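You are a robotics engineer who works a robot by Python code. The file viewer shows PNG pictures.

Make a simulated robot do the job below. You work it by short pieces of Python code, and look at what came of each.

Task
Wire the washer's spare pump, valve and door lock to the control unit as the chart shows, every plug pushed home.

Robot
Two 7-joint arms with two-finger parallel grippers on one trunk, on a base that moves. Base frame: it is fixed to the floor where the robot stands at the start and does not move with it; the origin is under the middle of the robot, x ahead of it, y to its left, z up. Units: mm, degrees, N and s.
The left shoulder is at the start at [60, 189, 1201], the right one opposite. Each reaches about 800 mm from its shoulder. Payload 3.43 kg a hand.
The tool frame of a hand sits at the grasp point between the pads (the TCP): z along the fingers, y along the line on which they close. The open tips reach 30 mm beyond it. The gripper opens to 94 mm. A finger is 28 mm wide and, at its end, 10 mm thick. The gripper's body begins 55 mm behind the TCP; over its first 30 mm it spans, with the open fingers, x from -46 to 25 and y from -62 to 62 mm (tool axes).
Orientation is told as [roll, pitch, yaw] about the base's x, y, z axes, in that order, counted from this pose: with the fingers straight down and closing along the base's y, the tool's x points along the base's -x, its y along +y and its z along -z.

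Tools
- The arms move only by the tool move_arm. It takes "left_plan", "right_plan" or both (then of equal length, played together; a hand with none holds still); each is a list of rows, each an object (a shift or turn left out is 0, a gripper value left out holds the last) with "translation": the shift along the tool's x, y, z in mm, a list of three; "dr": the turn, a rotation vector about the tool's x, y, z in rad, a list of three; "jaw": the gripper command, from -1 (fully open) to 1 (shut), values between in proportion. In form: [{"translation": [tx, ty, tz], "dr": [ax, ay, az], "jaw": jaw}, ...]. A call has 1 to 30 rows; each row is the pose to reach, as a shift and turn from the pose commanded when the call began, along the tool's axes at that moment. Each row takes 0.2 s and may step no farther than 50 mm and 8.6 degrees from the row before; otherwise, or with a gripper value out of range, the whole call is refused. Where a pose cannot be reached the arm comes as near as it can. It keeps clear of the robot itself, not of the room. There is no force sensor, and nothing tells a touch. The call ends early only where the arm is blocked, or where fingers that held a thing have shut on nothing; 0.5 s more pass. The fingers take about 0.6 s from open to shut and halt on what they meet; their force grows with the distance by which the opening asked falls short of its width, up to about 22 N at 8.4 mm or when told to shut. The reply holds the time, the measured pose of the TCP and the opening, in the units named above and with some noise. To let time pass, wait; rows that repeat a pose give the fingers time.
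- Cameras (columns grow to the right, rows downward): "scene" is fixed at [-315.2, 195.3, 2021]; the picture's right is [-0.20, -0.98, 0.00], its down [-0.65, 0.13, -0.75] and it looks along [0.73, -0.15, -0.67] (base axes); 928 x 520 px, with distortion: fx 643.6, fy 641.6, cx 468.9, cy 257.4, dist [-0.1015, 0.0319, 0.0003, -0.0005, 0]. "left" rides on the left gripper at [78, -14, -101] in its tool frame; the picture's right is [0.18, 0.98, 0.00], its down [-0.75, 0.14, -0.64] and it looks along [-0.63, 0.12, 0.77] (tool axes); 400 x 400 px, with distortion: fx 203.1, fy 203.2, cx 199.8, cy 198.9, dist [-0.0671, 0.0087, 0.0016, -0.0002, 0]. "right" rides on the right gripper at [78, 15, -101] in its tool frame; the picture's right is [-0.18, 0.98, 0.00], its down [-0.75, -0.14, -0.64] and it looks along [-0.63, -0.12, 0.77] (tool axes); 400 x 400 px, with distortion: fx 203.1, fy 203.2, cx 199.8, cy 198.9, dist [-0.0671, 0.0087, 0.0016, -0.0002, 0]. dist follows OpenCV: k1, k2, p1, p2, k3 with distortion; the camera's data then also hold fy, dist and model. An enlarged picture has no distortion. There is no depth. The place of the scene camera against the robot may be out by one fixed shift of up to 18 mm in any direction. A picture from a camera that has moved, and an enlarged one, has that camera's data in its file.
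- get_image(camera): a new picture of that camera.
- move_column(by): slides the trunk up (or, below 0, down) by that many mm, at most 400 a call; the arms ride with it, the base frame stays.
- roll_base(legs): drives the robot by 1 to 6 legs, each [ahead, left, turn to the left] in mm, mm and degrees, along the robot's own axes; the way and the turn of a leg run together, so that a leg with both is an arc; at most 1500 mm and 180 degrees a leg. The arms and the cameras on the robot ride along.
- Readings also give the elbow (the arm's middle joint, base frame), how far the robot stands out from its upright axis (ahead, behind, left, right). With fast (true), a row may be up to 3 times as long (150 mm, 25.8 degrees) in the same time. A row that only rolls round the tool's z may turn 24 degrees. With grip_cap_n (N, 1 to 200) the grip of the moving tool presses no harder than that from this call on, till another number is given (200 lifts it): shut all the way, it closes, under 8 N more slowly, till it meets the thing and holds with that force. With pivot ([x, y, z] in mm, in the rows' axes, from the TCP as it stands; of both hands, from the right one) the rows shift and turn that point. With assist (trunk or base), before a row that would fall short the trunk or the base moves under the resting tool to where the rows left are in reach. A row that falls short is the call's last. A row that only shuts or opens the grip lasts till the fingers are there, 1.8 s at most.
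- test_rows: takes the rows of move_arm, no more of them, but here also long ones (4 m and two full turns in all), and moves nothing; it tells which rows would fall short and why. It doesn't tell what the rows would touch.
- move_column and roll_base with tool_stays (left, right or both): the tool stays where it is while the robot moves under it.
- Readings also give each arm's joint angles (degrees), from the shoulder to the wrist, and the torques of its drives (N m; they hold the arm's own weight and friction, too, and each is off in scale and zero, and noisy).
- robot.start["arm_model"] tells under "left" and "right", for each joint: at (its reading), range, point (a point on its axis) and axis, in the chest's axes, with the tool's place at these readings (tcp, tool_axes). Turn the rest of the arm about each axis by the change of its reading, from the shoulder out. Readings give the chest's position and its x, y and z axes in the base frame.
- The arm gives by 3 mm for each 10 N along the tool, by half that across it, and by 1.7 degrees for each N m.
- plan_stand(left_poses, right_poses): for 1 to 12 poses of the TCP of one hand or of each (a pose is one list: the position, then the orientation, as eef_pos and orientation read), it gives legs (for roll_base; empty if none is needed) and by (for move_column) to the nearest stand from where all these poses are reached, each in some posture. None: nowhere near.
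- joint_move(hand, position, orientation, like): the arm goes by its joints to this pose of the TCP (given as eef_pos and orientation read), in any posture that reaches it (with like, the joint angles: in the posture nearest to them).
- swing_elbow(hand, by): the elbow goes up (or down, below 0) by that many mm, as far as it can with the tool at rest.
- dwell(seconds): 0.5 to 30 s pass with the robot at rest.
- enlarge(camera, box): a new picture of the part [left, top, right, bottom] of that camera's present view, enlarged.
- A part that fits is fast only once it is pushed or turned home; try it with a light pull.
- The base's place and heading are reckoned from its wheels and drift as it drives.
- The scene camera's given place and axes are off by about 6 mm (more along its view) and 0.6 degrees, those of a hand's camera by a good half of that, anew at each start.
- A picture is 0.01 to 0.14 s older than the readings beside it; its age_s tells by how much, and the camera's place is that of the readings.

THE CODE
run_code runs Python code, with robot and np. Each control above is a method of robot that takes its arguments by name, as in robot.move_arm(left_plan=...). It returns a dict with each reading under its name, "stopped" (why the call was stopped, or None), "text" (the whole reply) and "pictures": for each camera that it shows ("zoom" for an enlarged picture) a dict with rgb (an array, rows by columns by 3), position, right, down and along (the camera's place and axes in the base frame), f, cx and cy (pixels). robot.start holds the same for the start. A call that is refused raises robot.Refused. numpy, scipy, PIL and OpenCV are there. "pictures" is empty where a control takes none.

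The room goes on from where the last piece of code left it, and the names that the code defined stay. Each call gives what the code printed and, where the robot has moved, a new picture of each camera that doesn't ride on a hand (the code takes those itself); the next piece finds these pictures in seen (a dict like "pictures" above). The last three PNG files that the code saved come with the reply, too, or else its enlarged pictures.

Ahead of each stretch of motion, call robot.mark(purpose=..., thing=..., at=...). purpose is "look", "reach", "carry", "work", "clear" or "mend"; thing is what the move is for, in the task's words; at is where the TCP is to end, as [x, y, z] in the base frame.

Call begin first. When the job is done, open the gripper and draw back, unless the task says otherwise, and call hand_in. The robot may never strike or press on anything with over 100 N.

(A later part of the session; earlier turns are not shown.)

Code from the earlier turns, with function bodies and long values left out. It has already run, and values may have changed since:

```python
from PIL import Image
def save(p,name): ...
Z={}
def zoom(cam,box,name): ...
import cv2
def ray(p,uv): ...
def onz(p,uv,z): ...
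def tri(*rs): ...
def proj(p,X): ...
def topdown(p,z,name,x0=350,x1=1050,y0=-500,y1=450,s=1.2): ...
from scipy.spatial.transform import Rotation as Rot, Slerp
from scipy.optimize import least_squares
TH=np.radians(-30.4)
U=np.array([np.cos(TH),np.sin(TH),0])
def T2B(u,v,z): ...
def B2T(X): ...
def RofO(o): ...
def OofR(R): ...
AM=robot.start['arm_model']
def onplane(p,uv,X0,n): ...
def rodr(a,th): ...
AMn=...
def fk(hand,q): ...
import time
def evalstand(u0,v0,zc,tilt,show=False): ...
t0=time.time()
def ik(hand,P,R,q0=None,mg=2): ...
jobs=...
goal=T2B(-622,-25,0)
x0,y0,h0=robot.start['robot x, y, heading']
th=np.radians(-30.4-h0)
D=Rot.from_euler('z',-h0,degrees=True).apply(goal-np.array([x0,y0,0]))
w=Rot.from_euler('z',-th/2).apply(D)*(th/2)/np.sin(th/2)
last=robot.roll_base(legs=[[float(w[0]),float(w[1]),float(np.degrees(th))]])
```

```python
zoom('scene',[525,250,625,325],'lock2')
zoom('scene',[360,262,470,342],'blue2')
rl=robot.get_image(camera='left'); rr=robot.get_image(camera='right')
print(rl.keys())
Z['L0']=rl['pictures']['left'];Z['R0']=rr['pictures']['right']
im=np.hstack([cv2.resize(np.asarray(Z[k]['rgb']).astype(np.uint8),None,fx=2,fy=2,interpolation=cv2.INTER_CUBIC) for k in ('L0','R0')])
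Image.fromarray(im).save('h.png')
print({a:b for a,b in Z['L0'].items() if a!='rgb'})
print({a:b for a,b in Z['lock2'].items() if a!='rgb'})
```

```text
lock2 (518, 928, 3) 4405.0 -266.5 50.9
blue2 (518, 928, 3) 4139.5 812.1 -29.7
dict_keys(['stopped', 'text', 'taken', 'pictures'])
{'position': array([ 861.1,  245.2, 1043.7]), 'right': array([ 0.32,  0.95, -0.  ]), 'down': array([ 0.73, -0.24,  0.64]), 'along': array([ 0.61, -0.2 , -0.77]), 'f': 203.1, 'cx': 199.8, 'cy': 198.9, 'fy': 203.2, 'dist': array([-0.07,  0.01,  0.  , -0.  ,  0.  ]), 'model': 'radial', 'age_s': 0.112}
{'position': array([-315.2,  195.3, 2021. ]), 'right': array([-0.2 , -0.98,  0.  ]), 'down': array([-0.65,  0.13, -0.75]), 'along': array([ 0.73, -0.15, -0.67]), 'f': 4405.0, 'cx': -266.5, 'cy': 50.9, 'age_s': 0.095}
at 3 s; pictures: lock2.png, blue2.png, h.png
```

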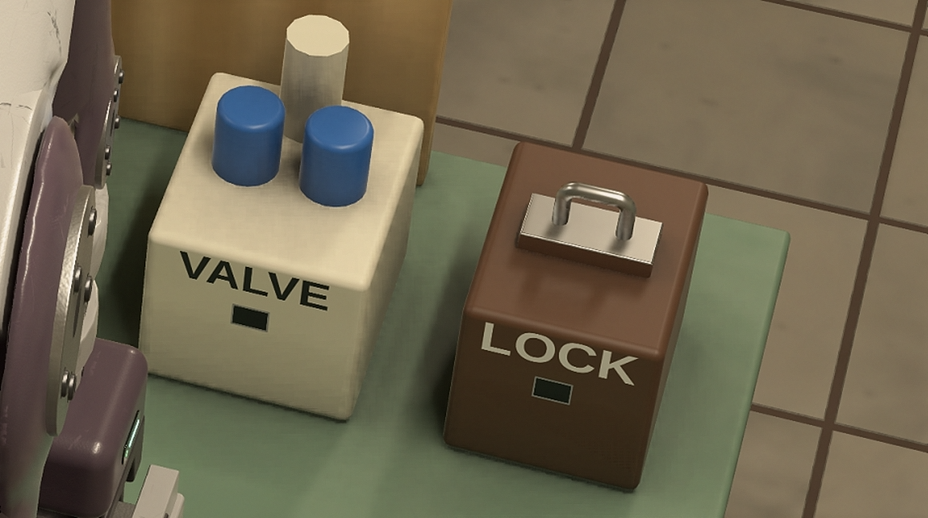

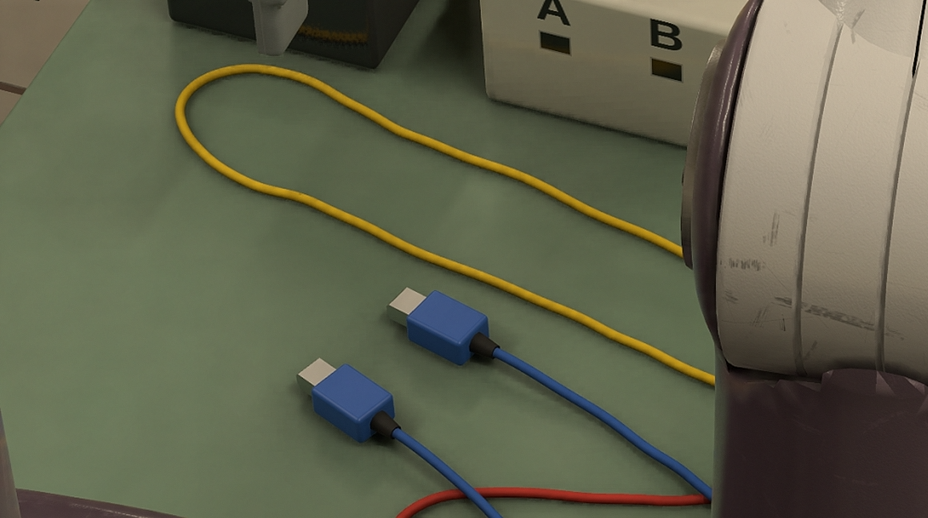

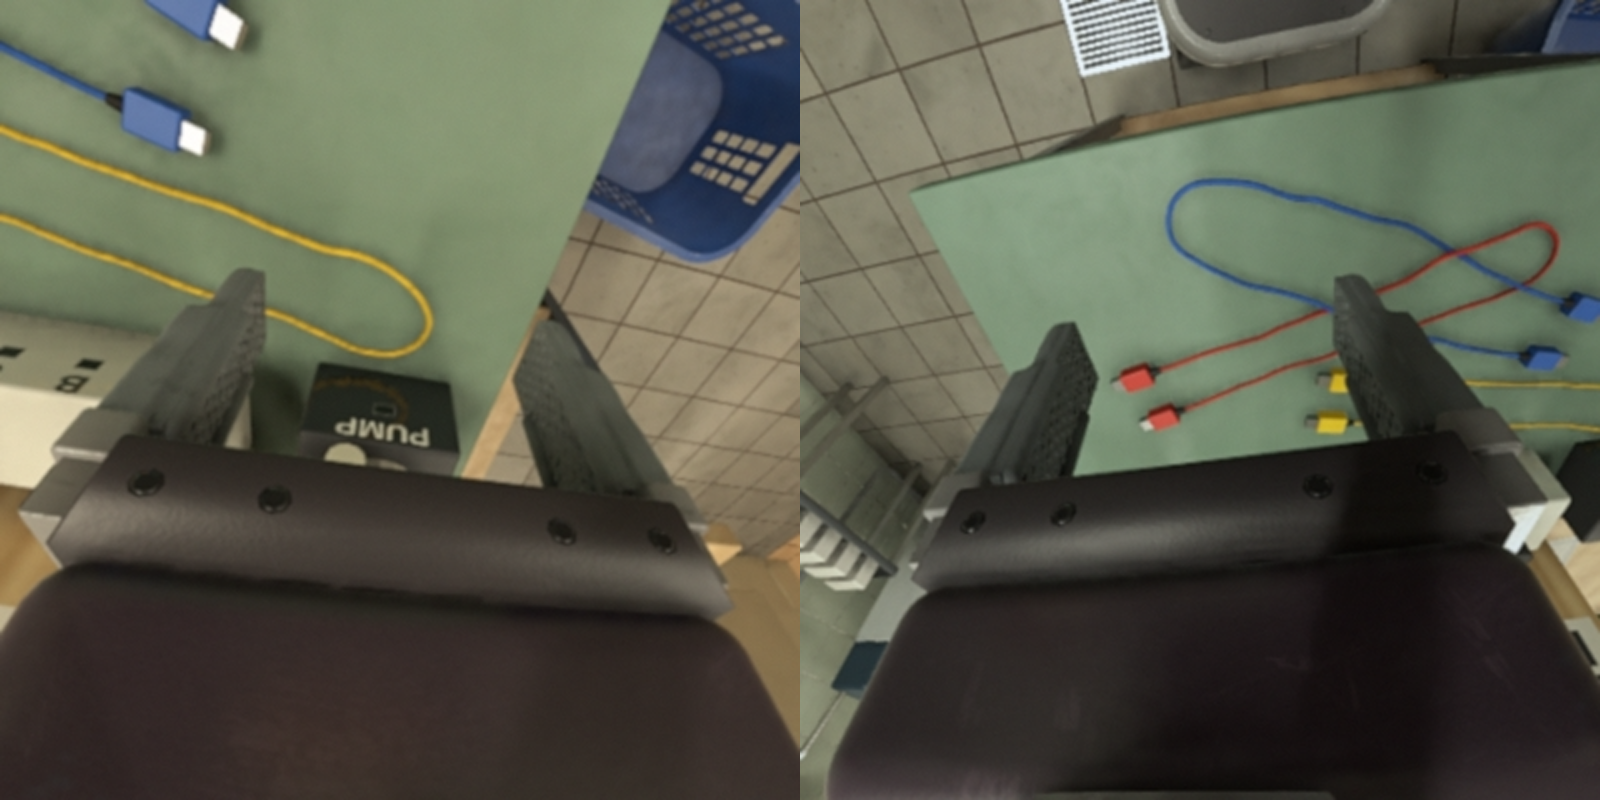

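```python
def look(cam,X,size=68,name=None,full=None):
    full=full or robot.get_image(camera=cam)['pictures'][cam]
    u,v=proj(full,X)[0]; H,W=full['rgb'].shape[:2]
    sx=size*(W/H); u=np.clip(u,sx/2,W-sx/2); v=np.clip(v,size/2,H-size/2)
    p=robot.enlarge(camera=cam,box=[int(round(u-sx/2)),int(round(v-size/2)),int(round(u+sx/2)),int(round(v+size/2))])['pictures']['zoom']
    if name: Z[name]=p
    return p
def rgb(p): return np.ascontiguousarray(np.asarray(p['rgb']).astype(np.uint8))
def sheet(ims,name,cols=3):
    ims=[rgb(i) if isinstance(i,dict) else i for i in ims]
    while len(ims)%cols: ims.append(np.zeros_like(ims[0]))
    Image.fromarray(np.vstack([np.hstack(ims[i:i+cols]) for i in range(0,len(ims),cols)])).save(name)
a=[look('left',onz(Z['L0'],(80,61),803),80,'Lb1'),look('left',onz(Z['L0'],(192,205),840),68,'Lp'),look('left',onz(Z['L0'],(30,182),840),68,'LB'),
look('right',onz(Z['R0'],(372,168),803),68,'Rb'),look('right',onz(Z['R0'],(265,200),803),68,'Ry'),look('right',onz(Z['R0'],(175,198),803),68,'Rr')]
sheet(a,'a.png')
np.set_printoptions(precision=4)
for p in a: print(p['position'],p['along'],p['f'],p['cx'],p['cy'])
np.set_printoptions(precision=2)
print('LOCK',B2T(onz(Z['lock2'],(552,391),840)))
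```

```text
[ 861.1  245.2 1043.7] [ 0.6074 -0.2049 -0.7675] 851.3 740.0 822.2
[ 861.1  245.2 1043.7] [ 0.6074 -0.2049 -0.7675] 1189.3 246.0 164.1
[ 861.1  245.2 1043.7] [ 0.6074 -0.2049 -0.7675] 1032.3 1089.2 294.3
[ 486.2   10.6 1104.3] [ 0.4925 -0.4108 -0.7673] 1020.3 -683.7 368.9
[ 486.2   10.6 1104.3] [ 0.4925 -0.4108 -0.7673] 1164.2 -179.3 194.1
[ 486.2   10.6 1104.3] [ 0.4925 -0.4108 -0.7673] 1186.0 346.2 205.5
LOCK [  -0.82 -335.66  840.  ]
at 3 s; pictures: a.png
```

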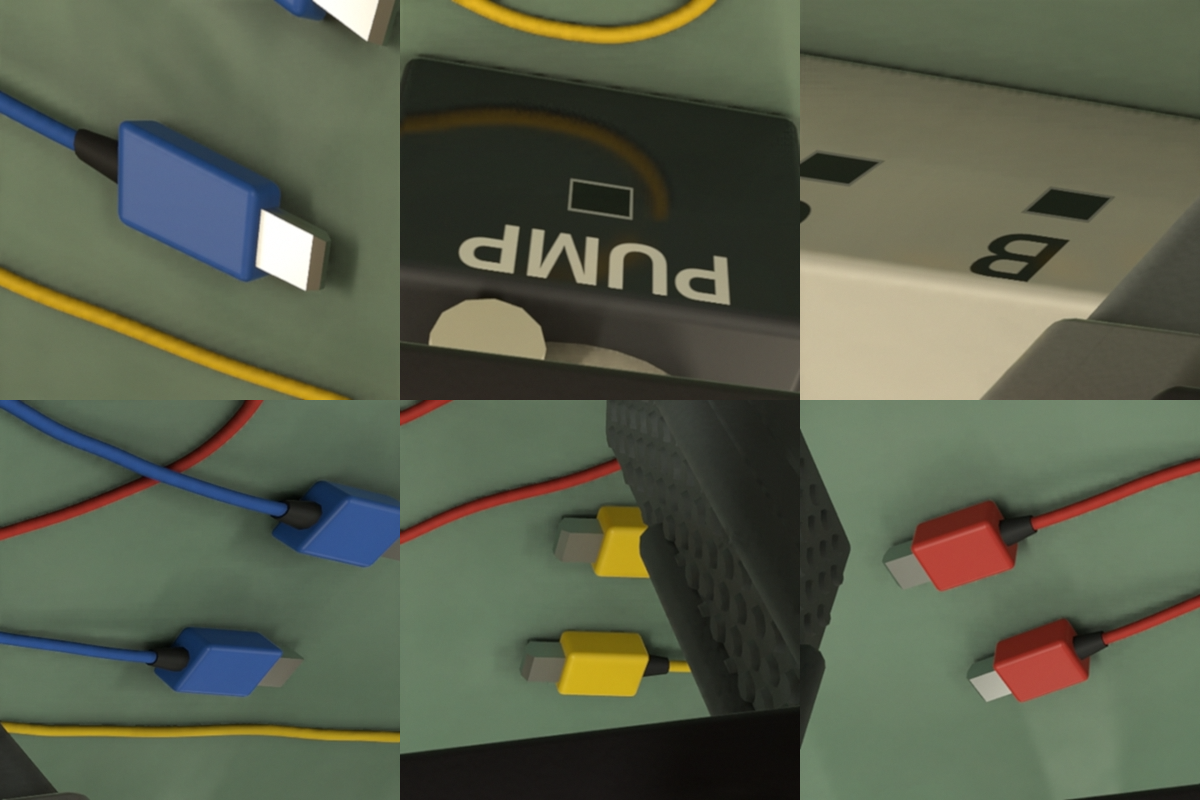

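```python
X,e=tri(ray(Z['Lb1'],(186,207)),ray(Z['Rb'],(233,270))); print('b1 top',B2T(X),e)
X,e=tri(ray(Z['Lb1'],(77,141)),ray(Z['Rb'],(153,257))); print('b1 relief end',B2T(X),e)
zt=810
print('b1 scene',B2T(onz(Z['blue2'],(447,316),810)),'L',B2T(onz(Z['Lb1'],(186,207),zt)),'R',B2T(onz(Z['Rb'],(233,270),zt)))
print('y1 scene',B2T(onz(Z['x3'],(499,178),810)),'R',B2T(onz(Z['Ry'],(204,274),zt)))
print('r1 scene',B2T(onz(Z['x2'],(454,146),810)),'R',B2T(onz(Z['Rr'],(242,270),zt)))
print('r2 scene',B2T(onz(Z['x2'],(456,351),810)),'R',B2T(onz(Z['Rr'],(164,155),zt)))
print('pump scene',B2T(onz(Z['s1'],(169.5,274.5),840)),'L',B2T(onz(Z['Lp'],(201,199),840)))
print('B scene',B2T(onz(Z['s1'],(529.5,361),840)),'L',B2T(onz(Z['LB'],(269,204),840)))
print('C scene',B2T(onz(Z['s1'],(630.5,385.5),840)),'L',B2T(onz(Z['LB'],(38,168),840)))
print('unit bottom edge',B2T(onz(Z['LB'],(0,53),795)),B2T(onz(Z['LB'],(399,119),795)))
print('pump bottom edge',B2T(onz(Z['Lp'],(15,59),795)),B2T(onz(Z['Lp'],(390,119),795)))
print('table edge',B2T(onz(Z['R0'],(56,95.5),795)),B2T(onz(Z['R0'],(399,29),795)))
```

```text
b1 top [-143.8   101.19  814.72] [0.23, 0.23]
b1 relief end [-149.8    77.33  808.98] [0.76, 0.76]
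b1 scene [-135.04   94.57  810.  ] L [-143.17   98.94  810.  ] R [-139.53  105.68  810.  ]
y1 scene [ -86.58 -100.32  810.  ] R [-89.11 -89.42 810.  ]
r1 scene [-121.64 -266.66  810.  ] R [-124.08 -255.12  810.  ]
r2 scene [-173.29 -279.75  810.  ] R [-175.95 -268.5   810.  ]
pump scene [  0.39 235.75 840.  ] L [ -5.68 243.44 840.  ]
B scene [  0.17  50.35 840.  ] L [ -5.27  53.15 840.  ]
C scene [ -0.04  -0.02 840.  ] L [ -5.27   3.34 840.  ]
unit bottom edge [ -3.38 -38.04 795.  ] [ -3.75  60.4  795.  ]
pump bottom edge [ -3.18 194.56 795.  ] [ -4.16 293.09 795.  ]
table edge [-360.23 -391.21  795.  ] [-366.7    71.26  795.  ]
at 3 s; pictures: none, as the robot has not moved
```

```python
from scipy.interpolate import PchipInterpolator, CubicSpline
CMD={h:[np.array(last[h+'_eef_pos'],float),RofO(last[h+'_orientation']),94.] for h in ('left','right')}
TILT=18.; GZ=23.
def Rt(yaw,tilt=None,roll=0): return RofO([roll,-(TILT if tilt is None else tilt),yaw+np.degrees(TH)])
def gp(u,v,z,yaw,tilt=None):
    R=Rt(yaw,tilt); return T2B(u,v,z)-GZ*R[:,2],R
def meas(h,r=None):
    r=r or last; return np.array(r[h+'_eef_pos'],float),RofO(r[h+'_orientation'])
def status(h):
    P,R=meas(h); o=OofR(R); o[2]-=np.degrees(TH)
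    Pc,Rc,_=CMD[h]
    print(h,'grasp pt',B2T(P+GZ*R[:,2]),'cmd',B2T(Pc+GZ*Rc[:,2]),'rpy',o,'w',last[h+'_width'],'\n   q',last[h+'_joint angles'],'tq',last[h+'_joint torques'],'chest',last['chest position'],'stopped',last['stopped'])
def path(h,wps,n=None,vmax=40,wmax=7.5):
    # wps: list of (P,R,width or None); smooth path from the commanded pose
    P0,Rc,w0=CMD[h]; Ps=[P0]+[np.array(w[0],float) for w in wps]; Rs=[Rc]+[w[1] for w in wps]; Ws=[w0]
    for w in wps: Ws.append(Ws[-1] if len(w)<3 or w[2] is None else w[2])
    E=np.degrees(np.unwrap(np.radians([OofR(R) for R in Rs]),axis=0))
    d=[max(np.linalg.norm(Ps[i+1]-Ps[i])/vmax,np.degrees(Rot.from_matrix(Rs[i].T@Rs[i+1]).magnitude())/wmax,1e-3) for i in range(len(wps))]
    s=np.r_[0,np.cumsum(d)]; f=PchipInterpolator(s,np.c_[np.array(Ps),E,Ws])
    def ease(t,a=0.25):
        vm=1/(1-a); return np.where(t<a,vm*t*t/(2*a),np.where(t>1-a,1-vm*(1-t)**2/(2*a),vm*(t-a/2)))
    N=n or max(2,int(np.ceil(s[-1]/0.75)))
    while True:
        X=f(ease(np.arange(N+1)/N)*s[-1]); RR=[RofO(x[3:6]) for x in X]
        ok=np.linalg.norm(np.diff(X[:,:3],axis=0),axis=1).max()<49 and max(np.degrees(Rot.from_matrix(RR[i].T@RR[i+1]).magnitude()) for i in range(N))<8.4
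        if ok: break
        N+=1
    return [(X[i,:3],RR[i],X[i,6]) for i in range(1,N+1)]
def torows(h,poses):
    P0,Rc,_=CMD[h]
    return [dict(translation=(Rc.T@(P-P0)).tolist(),dr=Rot.from_matrix(Rc.T@R).as_rotvec().tolist(),jaw=float(np.clip(1-2*w/94,-1,1))) for P,R,w in poses]
def run(test=False,kw={},**pl):
    global last
    N=max(len(p) for p in pl.values())
    args={h+'_plan':torows(h,p+[p[-1]]*(N-len(p))) for h,p in pl.items()}
    if test:
        r=robot.test_rows(**args); print(N,'rows:',r['text']); return r
    last=robot.move_arm(**args,**kw)
    for h,p in pl.items():
        CMD[h]=[np.array(p[-1][0]),p[-1][1],p[-1][2]]; status(h)
    extra=[l for l in last['text'].split('\n') if not any(l.startswith(k) for k in ('time_s','left_','right_','trunk travel','robot x','stands out','chest'))]
    if extra: print(extra)
    return last
pl=path('left',[(*gp(-110,60,915,-58,10),60),(*gp(-96,-88,852,-101),40)])
run(test=True,left=pl)
```

```text
19 rows: every row is in reach
at 3 s; pictures: scene
```

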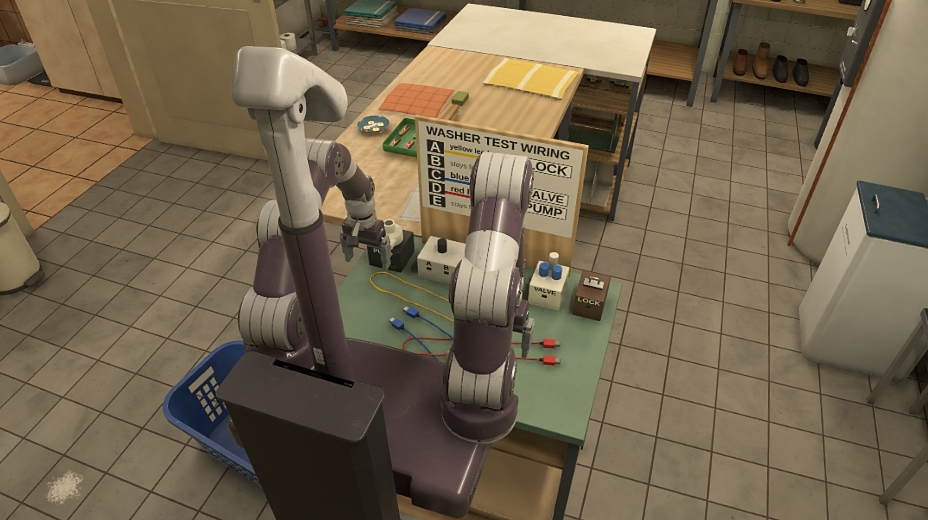

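```python
def mark(purpose,thing,P): robot.mark(purpose=purpose,thing=thing,at=[round(float(x),1) for x in P])
mark('reach','yellow lead plug',gp(-96,-88,809,-101)[0])
run(left=pl)
def snap(h,name,X=None,size=100):
    full=robot.get_image(camera=h)['pictures'][h]; full['tool']=meas(h); full['cmd']=tuple(CMD[h][:2]); Z[name+'f']=full
    if X is None: P,R=meas(h); X=P+GZ*R[:,2]
    p=look(h,X,size,name,full); p['tool']=meas(h); p['cmd']=tuple(CMD[h][:2]); p['hand']=h
    return full,p
def up(p,s=2): return cv2.resize(rgb(p),None,fx=s,fy=s,interpolation=cv2.INTER_CUBIC)
f,p=snap('left','y1h',T2B(-96,-91,807),80)
sheet([up(f),up(p)],'a.png',2)
```

```text
left grasp pt [-96.25 -89.38 853.93] cmd [-96. -88. 852.] rpy [   0.2  -18.  -101. ] w 41.1 
   q [-20.9, 66.1, 17.4, 54.4, 27.0, 42.2, -101.4] tq [0.54, -15.24, -10.29, -3.2, -0.16, 0.41, -0.01] chest [354.2, 247.6, 1200.1] stopped None
["left joints allow a turn about the tool's z of: [70.0, -270.0]"]
at 8 s; pictures: scene, a.png
```

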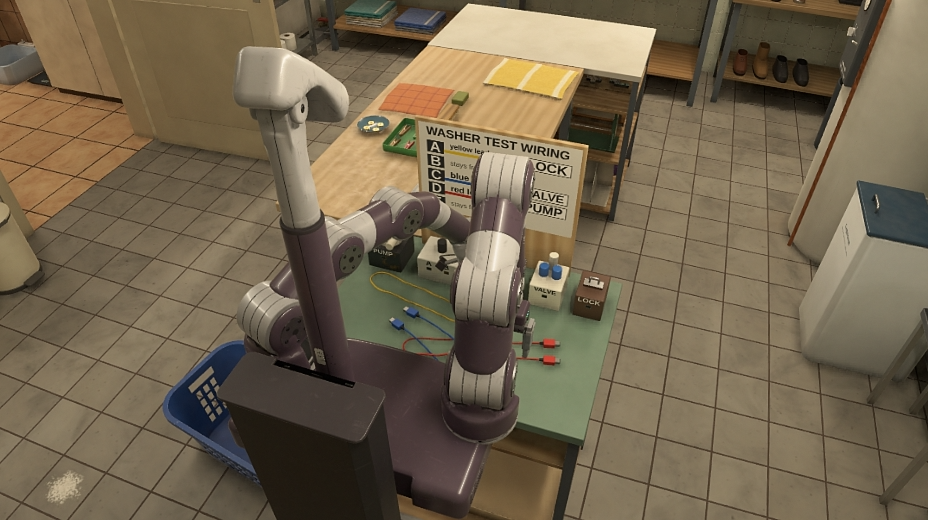

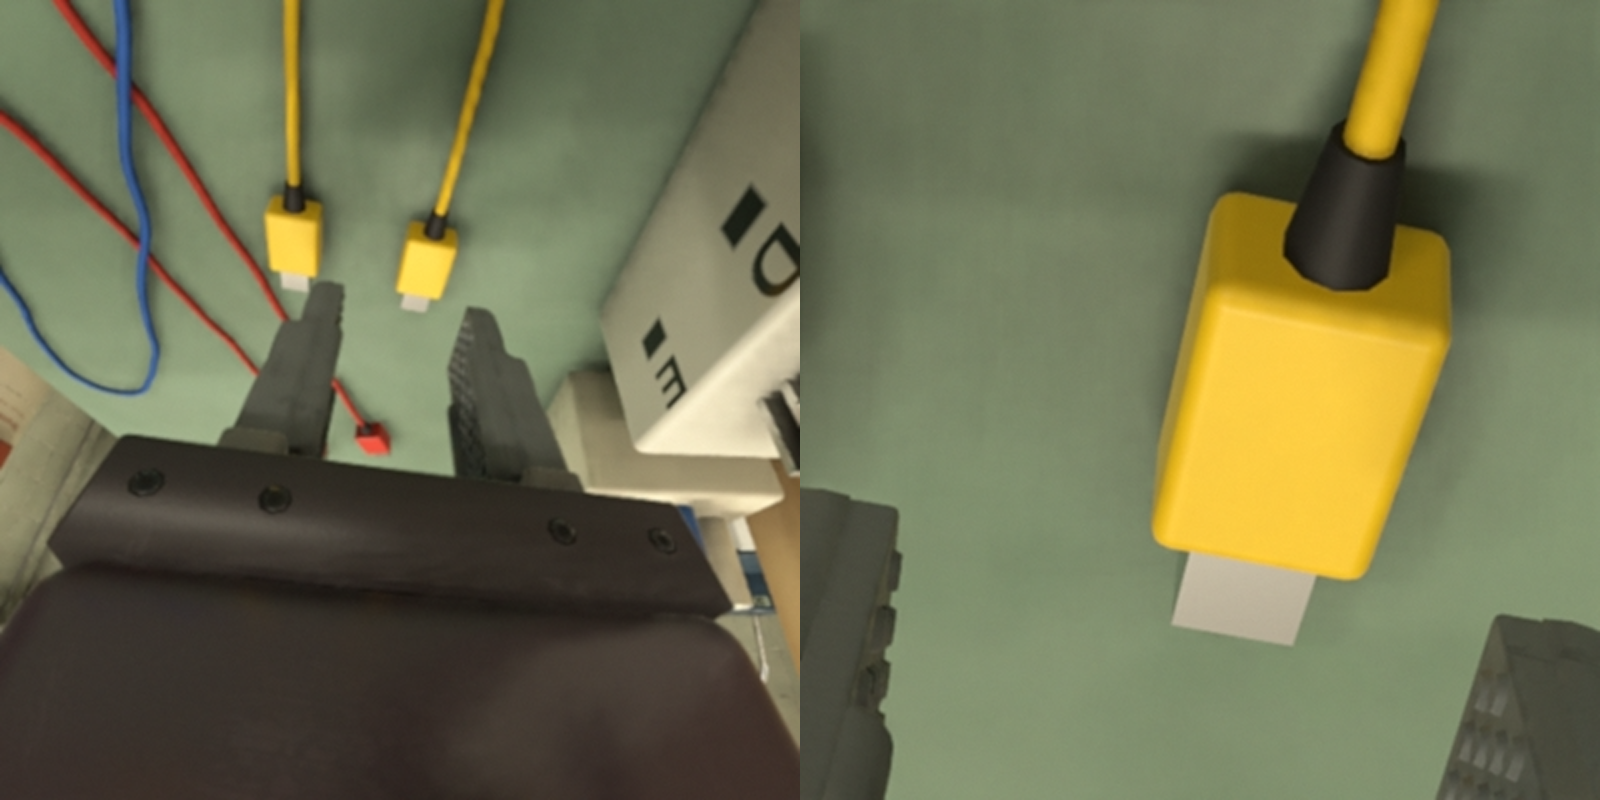

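```python
def zpx(cam,uv,size,name):
    u,v=uv; u=np.clip(u,size/2,400-size/2); v=np.clip(v,size/2,400-size/2)
    p=robot.enlarge(camera=cam,box=[int(u-size/2),int(v-size/2),int(u+size/2),int(v+size/2)])['pictures']['zoom']
    p['tool']=meas(cam); p['cmd']=tuple(CMD[cam][:2]); p['hand']=cam; Z[name]=p; return p
a=[zpx('left',(160,165),68,'fl1'),zpx('left',(238,178),68,'fl2'),zpx('left',(366,110),68,'y1D'),zpx('left',(325,170),68,'y1E'),zpx('right',(132,188),68,'fr1'),zpx('right',(282,165),68,'fr2')]
sheet([up(x,1.5) for x in a],'a.png',3)
zpx('left',(147,120),80,'y1y2')
sheet([up(Z['l2'],2),up(Z['y1y2'],2)],'b.png',2)
zoom('scene',[505,310,555,366],'sfing')
```

```text
sfing (518, 928, 3) 5898.2 -98.3 -484.3
at 8 s; pictures: a.png, b.png, sfing.png
```

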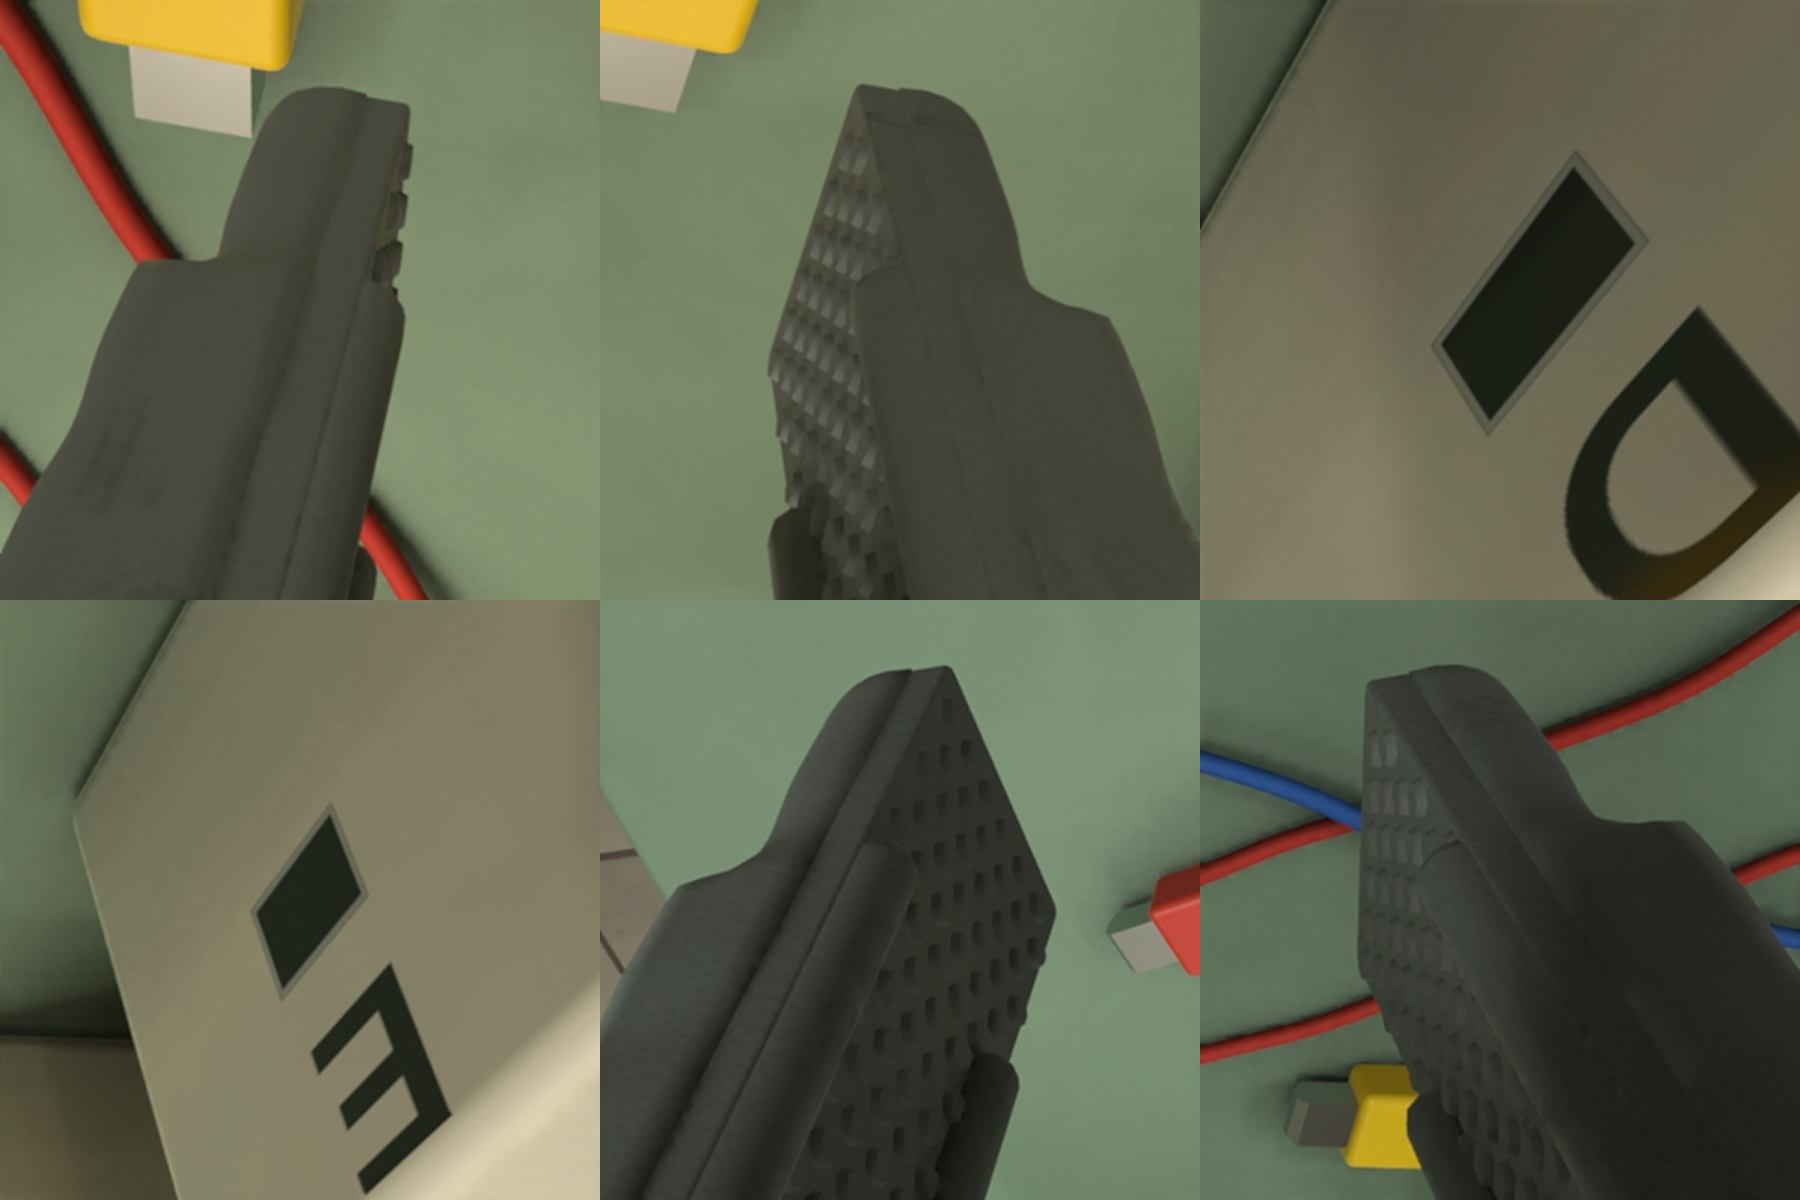

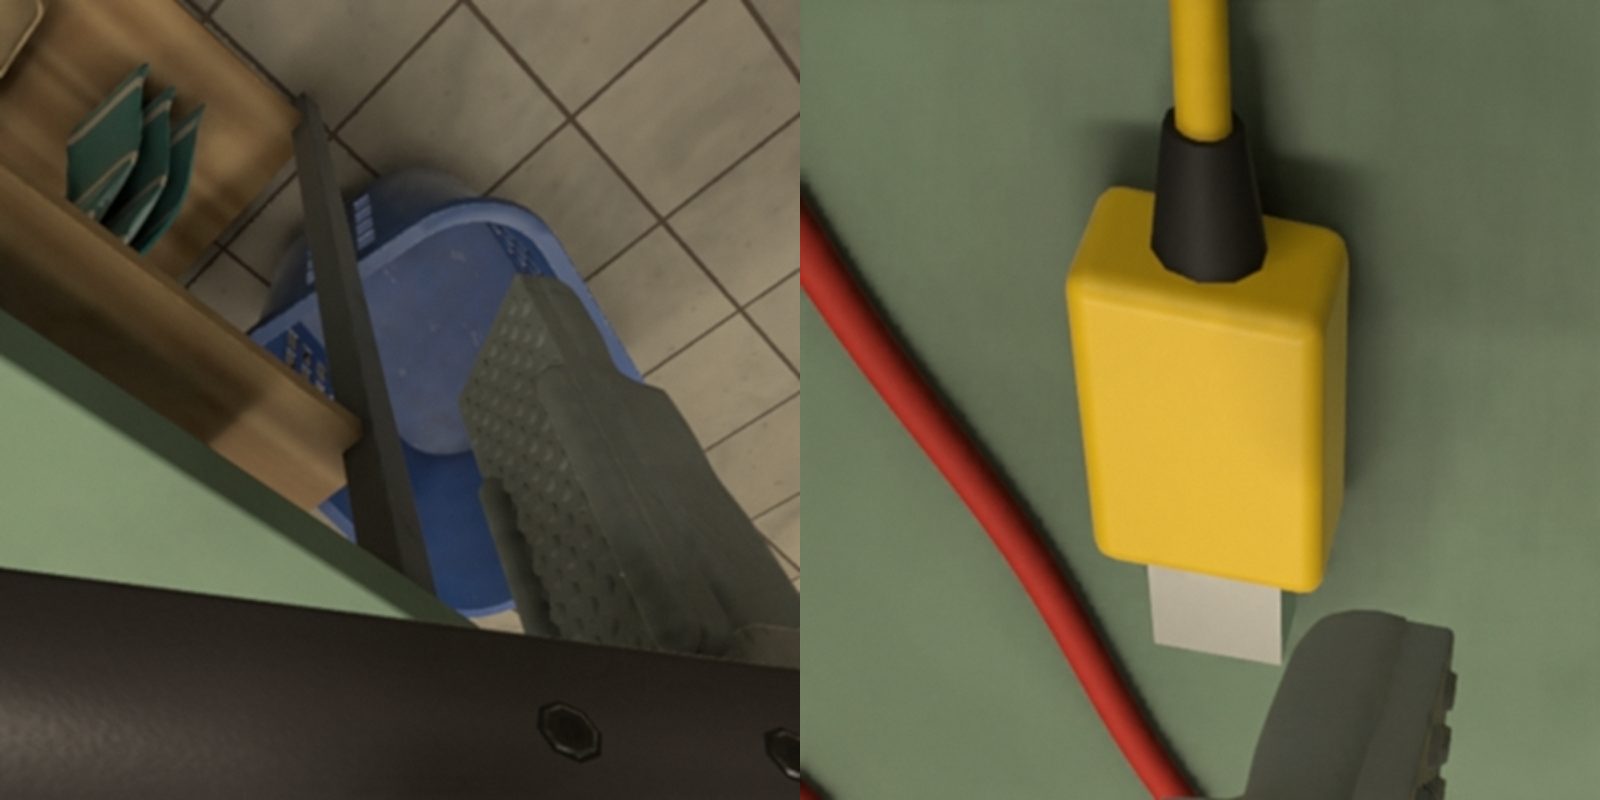

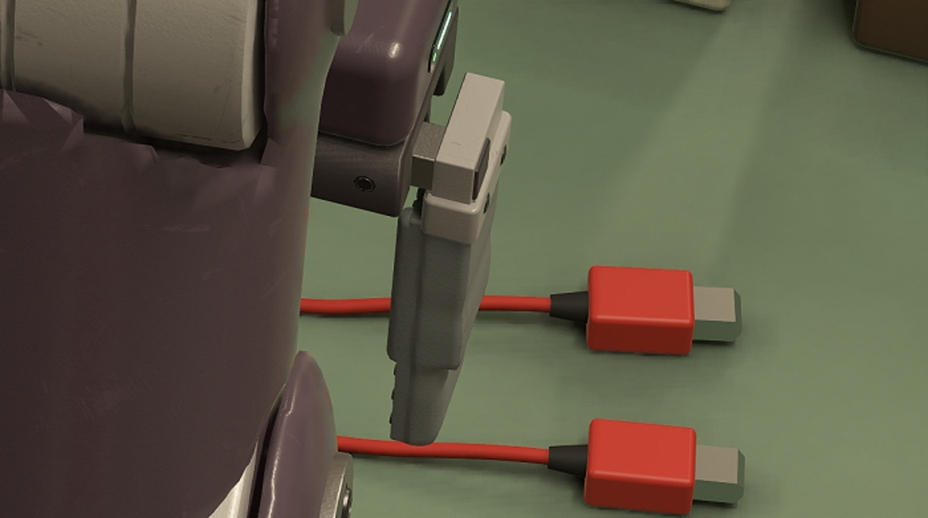

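```python
def intool(p,tool=None):
    P,R=tool or p['tool']; q=dict(p)
    q['position']=R.T@(np.array(p['position'])-P)
    for k in ('right','down','along'): q[k]=R.T@np.array(p[k])
    return q
np.set_printoptions(precision=4)
for k in ('fl1','fr1'):
    q=intool(Z[k]); print(q['position'],q['right'],q['down'],q['along'])
q=intool(Z['l2'],meas('left',robot.start)); print(q['position'],q['right'],q['down'],q['along'])
np.set_printoptions(precision=2)
print('L w41.1',onz(intool(Z['fl1']),(410/1.5,103/1.5),30),onz(intool(Z['fl2']),(259/1.5,83/1.5),30),onz(intool(Z['fl2']),(168/1.5,358/1.5),30))
print('L w94',onz(q,(517/2,274/2),30),onz(q,(458/2,402/2),30))
print('R w94',onz(intool(Z['fr1']),(349/1.5,64/1.5),30),onz(intool(Z['fr1']),(457/1.5,309/1.5),30),onz(intool(Z['fr2']),(167/1.5,82/1.5),30),onz(intool(Z['fr2']),(157/1.5,362/1.5),30))
# plug tip top corners and sockets
p=Z['y1h']
for z in (808,811,814):
    a,b=onz(p,(372/2,625/2),z),onz(p,(495/2,645.5/2),z); print(z,B2T(a),B2T(b),np.linalg.norm(a-b))
for uu in (-4,-8):
  X0=T2B(uu,0,0)
  print([B2T(onplane(Z['y1D'],np.array(uv)/1.5,X0,U)) for uv in [(376,149),(449,241),(288,436),(231,346)]])
  print([B2T(onplane(Z['y1E'],np.array(uv)/1.5,X0,U)) for uv in [(331,200),(368,294),(282,401),(250,311)]])
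  print([B2T(onplane(Z['y1E'],np.array(uv)/1.5,X0,U)) for uv in [(188,0),(80,192)]],B2T(onplane(Z['y1D'],np.array((130,0))/1.5,X0,U)))
```

```text
[ 78.0366 -14.5781 -99.9558] [ 0.1858  0.9826 -0.0012] [-0.7539  0.1418 -0.6415] [-0.6301  0.1201  0.7672]
[  79.6322   13.445  -100.6612] [-0.1846  0.9828  0.0002] [-0.7544 -0.1416 -0.6409] [-0.6299 -0.1185  0.7675]
[ 77.8257 -14.6    -99.936 ] [ 0.1851  0.9827 -0.0006] [-0.7545  0.1417 -0.6409] [-0.6298  0.1191  0.7677]
L w41.1 [ 17.34 -21.98  30.  ] [17.21 21.37 30.  ] [-10.56  21.22  30.  ]
L w94 [16.75 48.31 30.  ] [-10.75  48.28  30.  ]
R w94 [ 16.72 -44.82  30.  ] [ -9.61 -44.69  30.  ] [16.29 48.07 30.  ] [-10.3  47.9  30. ]
808 [ -98.29 -115.89  808.  ] [ -86.19 -118.19  808.  ] 12.31802987254381
811 [ -98.1  -112.87  811.  ] [ -86.26 -115.12  811.  ] 12.051598080059138
814 [ -97.91 -109.86  814.  ] [ -86.33 -112.06  814.  ] 11.785166287574377
[array([ -4.  , -30.4 , 841.18]), array([ -4.  , -30.53, 851.8 ]), array([ -4.  , -44.75, 852.01]), array([ -4.  , -44.7 , 841.52])]
[array([ -4.  , -79.86, 841.85]), array([ -4.  , -80.01, 852.36]), array([ -4.  , -93.96, 852.77]), array([ -4.  , -93.96, 842.22])]
[array([ -4.  , -87.26, 806.79]), array([  -4.  , -113.97,  807.17])] [ -4.   -36.72 805.93]
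[array([ -8.  , -27.88, 846.11]), array([ -8.  , -28.  , 856.23]), array([ -8.  , -41.55, 856.43]), array([ -8.  , -41.5 , 846.44])]
[array([ -8.  , -75.02, 846.75]), array([ -8.  , -75.16, 856.77]), array([ -8.  , -88.47, 857.16]), array([ -8.  , -88.47, 847.11])]
[array([ -8.  , -82.07, 813.33]), array([  -8.  , -107.53,  813.69])] [ -8.   -33.9  812.51]
at 8 s; pictures: none, as the robot has not moved
```

```python
from scipy.ndimage import map_coordinates, gaussian_filter
CAMT={'left':np.array([78,-14.5,-100.7]),'right':np.array([78,14.5,-100.7])}
def orth(M): u_,_,v_=np.linalg.svd(M); return u_@v_
CAMR={'left':orth(np.array([[0.185,0.9827,0],[-0.7543,0.142,-0.641],[-0.6299,0.1186,0.7676]]).T),'right':orth(np.array([[-0.185,0.9827,0],[-0.7543,-0.142,-0.641],[-0.6299,-0.1186,0.7676]]).T)}
def camtool(p,h):
    Rc=orth(np.array([p['right'],p['down'],p['along']]).T); R=Rc@CAMR[h].T
    return np.array(p['position'])-R@CAMT[h],R
def rays(p,uv):
    uv=np.atleast_2d(uv); d=np.outer((uv[:,0]-p['cx'])/p['f'],p['right'])+np.outer((uv[:,1]-p['cy'])/p['f'],p['down'])+np.array(p['along'])
    return d/np.linalg.norm(d,axis=1)[:,None]
def silh(p,A,B,r,out):
    # 3D silhouette segment of a rounded edge
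    if r==0: return A,B
    o=np.array(p['position']); t=(B-A)/np.linalg.norm(B-A); n=np.cross(t,A-o); n/=np.linalg.norm(n)
    if n@out<0: n=-n
    return A+r*n,B+r*n
def findedge(p,A,B,k=6,n=14,thr=2.0,mode=None):
    if '_g' not in p: p['_g']=gaussian_filter(rgb(p).astype(float),(0.7,0.7,0))
    a,b=proj(p,np.array([A,B])); t=(b-a)/np.linalg.norm(b-a); nn=np.array([-t[1],t[0]]); s=np.arange(-k,k+.01,0.25); pts=[]
    H,W=p['_g'].shape[:2]
    for f in np.linspace(0,1,n):
        c=a+f*(b-a)
        if not(k<c[0]<W-1-k and k<c[1]<H-1-k): continue
        pr=np.mean([[map_coordinates(p['_g'][...,ch],[(c+j*t)[1]+s*nn[1],(c+j*t)[0]+s*nn[0]],order=1) for ch in range(3)] for j in (-1,0,1)],0)
        g=gaussian_filter(np.gradient(pr,0.25,axis=1),(0,2.5))
        g=np.linalg.norm(g,axis=0) if mode is None else mode*g.sum(0)/1.7
        i=g.argmax()
        if i in (0,len(s)-1) or g[i]<thr: continue
        off=0.5*(g[i-1]-g[i+1])/(g[i-1]-2*g[i]+g[i+1]); pts.append(c+(s[i]+0.25*off)*nn)
    return np.array(pts).reshape(-1,2)
def linres(p,A,B,pts):
    a,b=proj(p,np.array([A,B])); t=(b-a)/np.linalg.norm(b-a); return (pts-a)@np.array([-t[1],t[0]])
DIM=dict(L=14.,W=10.,H=8.,r=2.,tl=24.5,tw=6.,th=4.)
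def plugedges(p,C,R,d=DIM,grip=False):
    L,W,H,r=d['L'],d['W'],d['H'],d['r']; l,w,h=L-r,W-r,H-r
    oc=R.T@(np.array(p['position'])-C); E=[]
    def add(a,b,rr,out): E.append(silh(p,C+R@np.array(a,float),C+R@np.array(b,float),rr,R@np.array(out,float)))
    tl,tw,th=d['tl'],d['tw'],d['th']
    add((tl,-tw+.8,th),(tl,tw-.8,th),0,(1,0,1)); add((tl-3.8,-tw,th),(tl-.8,-tw,th),0,(0,-1,0)); add((tl-3.8,tw,th),(tl-.8,tw,th),0,(0,1,0))
    add((l,-w+1,h),(l,w-1,h),r,(1,0,1))
    add((-l,-w,-h),(-l,-w+1.5,-h),r,(-1,0,-1)); add((-l,w-1.5,-h),(-l,w,-h),r,(-1,0,-1))
    if not grip:
        for s in (-1,1):
            zz=-h if s*oc[1]>W else h
            add((-l,s*w,zz),(l,s*w,zz),r,(0,s,0))
            xx=l if s*oc[1]>W else -l
            add((xx,s*w,-h),(xx,s*w,h),r,(0,s,0))
    return E
def fitmodel(pics,edgefun,x0,ks=(14,7,3,2.5),prior=None,draw=None):
    x=np.array(x0,float)
    for k in ks:
        obs=[[findedge(p,e[0],e[1],k,mode=(e[2] if len(e)>2 else None)) for e in edgefun(i,p,x)] for i,p in enumerate(pics)]
        def f(x):
            r=[linres(p,e[0],e[1],o) for i,p in enumerate(pics) for e,o in zip(edgefun(i,p,x),obs[i]) if len(o)]
            return np.concatenate(r+([prior(x)] if prior else []))
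        s=least_squares(f,x,loss='soft_l1',f_scale=0.3); x=s.x
    ims=[]
    for i,p in enumerate(pics):
        im=up(p)
        for e,o in zip(edgefun(i,p,x),obs[i]):
            a,b=((proj(p,np.array(e[:2]))*2+.5)*16).astype(int); cv2.line(im,tuple(map(int,a)),tuple(map(int,b)),(255,0,255),1,cv2.LINE_AA,4)
            for q in o: cv2.circle(im,tuple(map(int,(q*2+.5)*16)),16,(0,255,255),-1,cv2.LINE_AA,4)
        ims.append(im)
    return x,float(np.median(np.abs(s.fun))),ims
def Rp(yaw,pitch=0,roll=0): return Rot.from_euler('xyz',[roll,pitch,yaw+np.degrees(TH)],degrees=True).as_matrix()
def ef(i,p,x):
    d=dict(DIM,L=x[7],W=x[8],H=x[9],tl=x[10])
    return plugedges(p,T2B(x[3*i],x[3*i+1],x[6]),Rp(x[3*i+2]),d)
c1=B2T(onz(Z['y1h'],(250,222),816));c2=B2T(onz(Z['y1y2'],(203,222),816));print(c1,c2)
x,e,ims=fitmodel([Z['y1h'],Z['y1y2']],ef,[c1[0],c1[1],-101,c2[0],c2[1],-101,808,14,10,8,24.5]); print(x,e); sheet(ims,'a.png',2)
for k in ('L0','y1h'):
    P,R=camtool(Z[k],'left'); print(P,B2T(P+GZ*R[:,2]),OofR(R))
```

```text
[-86.95 -86.68 816.  ] [-139.28  -75.84  816.  ]
[ -87.51  -89.95 -101.12 -141.22  -79.08 -101.26  805.84   14.19   10.14    7.09   25.57] 0.1131448165998276
[936.22 219.65 943.01] [-106.81  232.68  920.01] [ -0.04  -0.01 -29.26]
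[786.95 -58.33 875.14] [-96.14 -89.62 853.27] [   0.26  -18.02 -131.35]
at 8 s; pictures: a.png
```

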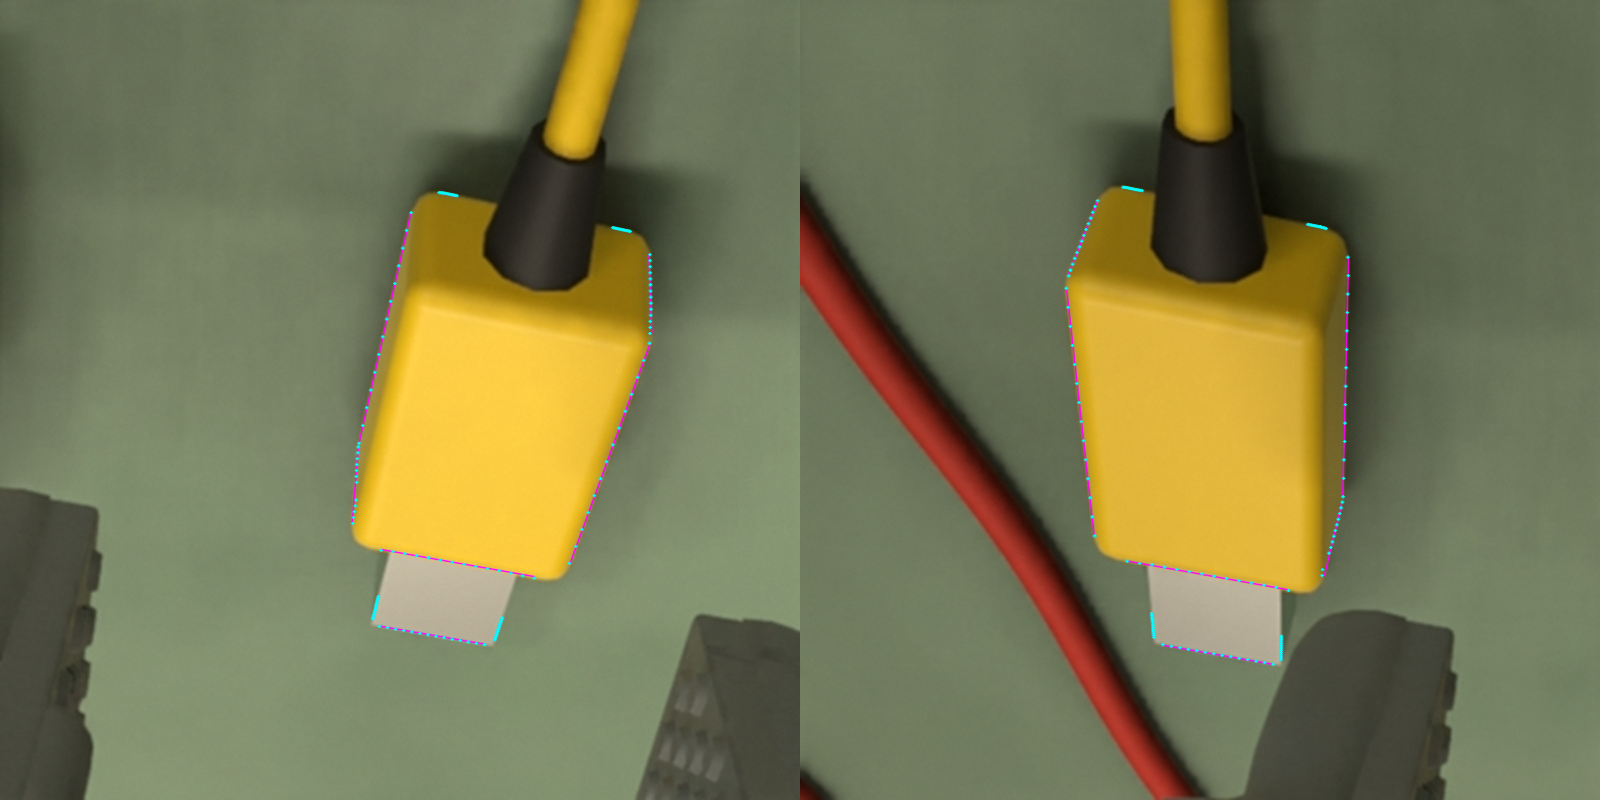

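```python
DIM.update(H=7.,tl=25.2)
def sync(h,p):
    P,R=camtool(p,h); CMD[h][0]=P; CMD[h][1]=R
sync('left',Z['y1h'])
mark('reach','yellow lead plug',gp(-86.7,-88.1,812.5,-101.1)[0])
run(left=path('left',[gp(-87.5,-88.2,828,-101.1),gp(-86.7,-88.1,812.5,-101.1)],n=5))
f,p=snap('left','y1g',T2B(-87.5,-91,807),90)
sync('left',p);P,R=camtool(p,'left'); print(B2T(P+GZ*R[:,2]),OofR(R))
def ef(i,p,x): return plugedges(p,T2B(*x[:3]),Rp(x[3]))
for k in ('y1h','y1g'):
    x,e,ims=fitmodel([Z[k]],ef,[-87.5,-89,807,-101.1]); print(k,x,e)
sheet([up(f),ims[0]],'a.png',2)
```

```text
left grasp pt [-88.04 -88.13 811.54] cmd [-86.7 -88.1 812.5] rpy [  -0.3  -18.1 -101.2] w 41.1 
   q [-20.4, 76.4, 14.1, 46.0, 26.1, 44.2, -101.0] tq [0.84, -16.74, -9.93, -3.01, -0.12, 0.24, -0.02] chest [354.3, 247.5, 1200.1] stopped None
["left joints allow a turn about the tool's z of: [70.0, -270.0]"]
[-88.33 -87.98 811.49] [  -0.32  -18.16 -131.73]
y1h [ -87.54  -88.34  807.83 -101.17] 0.19576314858093713
y1g [ -88.47  -88.42  806.69 -101.14] 0.3149577077051654
at 9 s; pictures: scene, a.png
```

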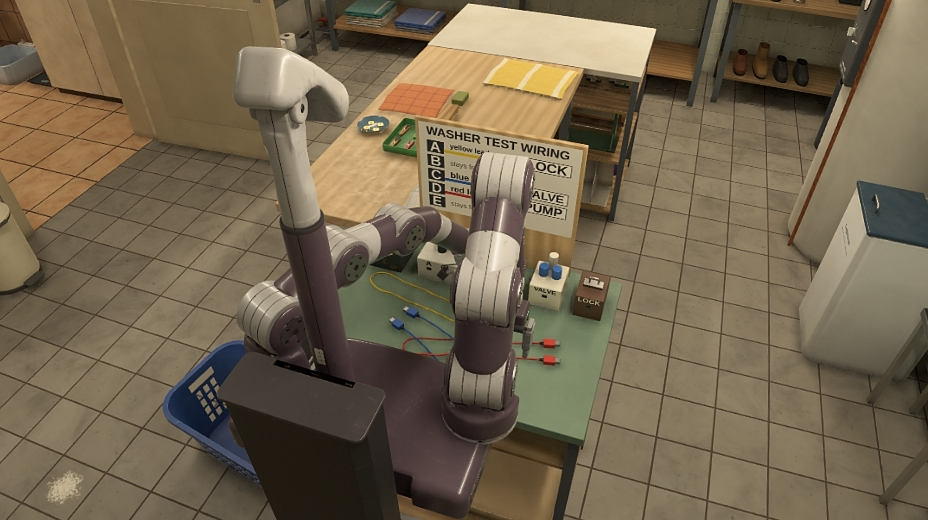

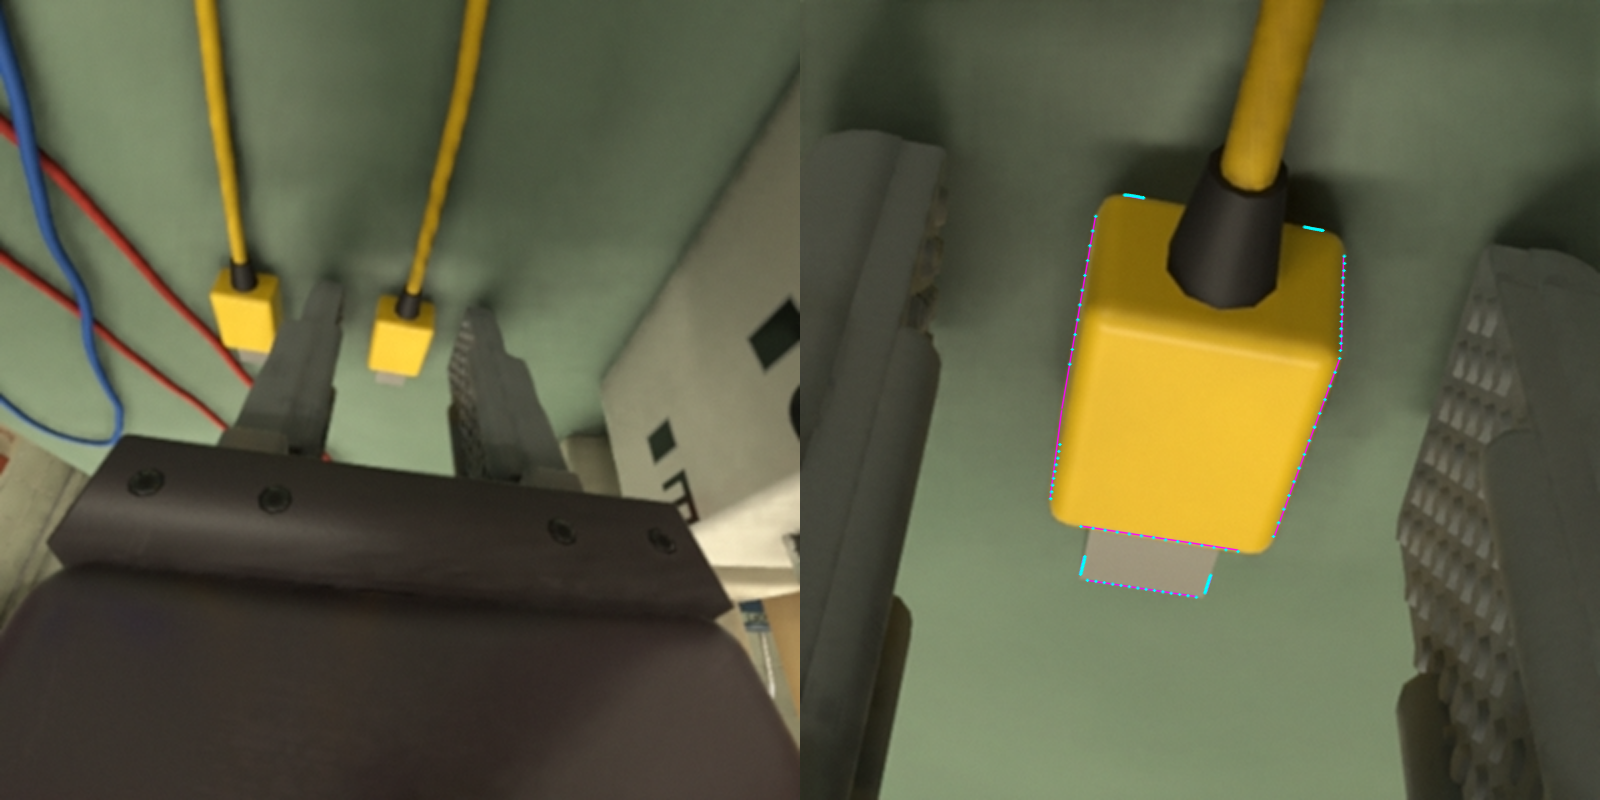

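```python
mark('reach','yellow lead plug',CMD['left'][0])
run(left=[(CMD['left'][0],CMD['left'][1],0)])
f,p=snap('left','y1c',T2B(-87.5,-91,807),80)
def ef2(i,p,x):
    d=dict(DIM,L=x[0],H=x[1],r=x[2],tl=x[3],tw=x[4],th=x[5])
    y=x[6+6*i:12+6*i]
    return plugedges(p,T2B(*y[:3]),Rp(*y[3:]),d)
x0=[14,7,2,25.2,6,4, -87.54,-88.34,807.83,-101.17,0,0, -88.47,-88.42,806.69,-101.14,0,0, -140.5,-77.5,807.8,-101.26,0,0]
x,e,ims=fitmodel([Z['y1h'],Z['y1g'],Z['y1y2']],ef2,x0,ks=(8,3,2.5),prior=lambda x:np.r_[x[10:12],x[16:18],x[22:24]]*2); print(x[:6],x[6:].reshape(-1,6),e)
def efg(i,p,x): return plugedges(p,T2B(*x[:3]),Rp(x[3],x[4]),grip=True)
x,e,ims=fitmodel([p],efg,[-88.5,-88.4,806.7,-101.1,0]); print(x,e)
sheet([up(f),ims[0]],'a.png',2)
```

```text
left grasp pt [-88.47 -88.06 811.43] cmd [-88.33 -87.98 811.49] rpy [  -0.5  -18.  -101.2] w 18.9 
   q [-20.4, 76.4, 14.1, 46.1, 26.1, 44.2, -101.0] tq [0.69, -15.72, -10.57, -3.79, -0.16, 0.43, -0.02] chest [354.3, 247.5, 1200.1] stopped None
["left joints allow a turn about the tool's z of: [70.0, -270.0]"]
[13.85  6.85  1.05 25.36  5.98  4.14] [[ -87.57  -89.65  806.24 -101.04   -0.01    0.09]
 [ -88.61  -89.7   805.63 -101.06    0.12    0.2 ]
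 [-141.16  -79.07  805.9  -101.25    0.06    0.29]] 0.1396950489094104
[ -87.47  -87.74  807.58 -101.76   -0.4 ] 0.07764556137433573
at 10 s; pictures: scene, a.png
```

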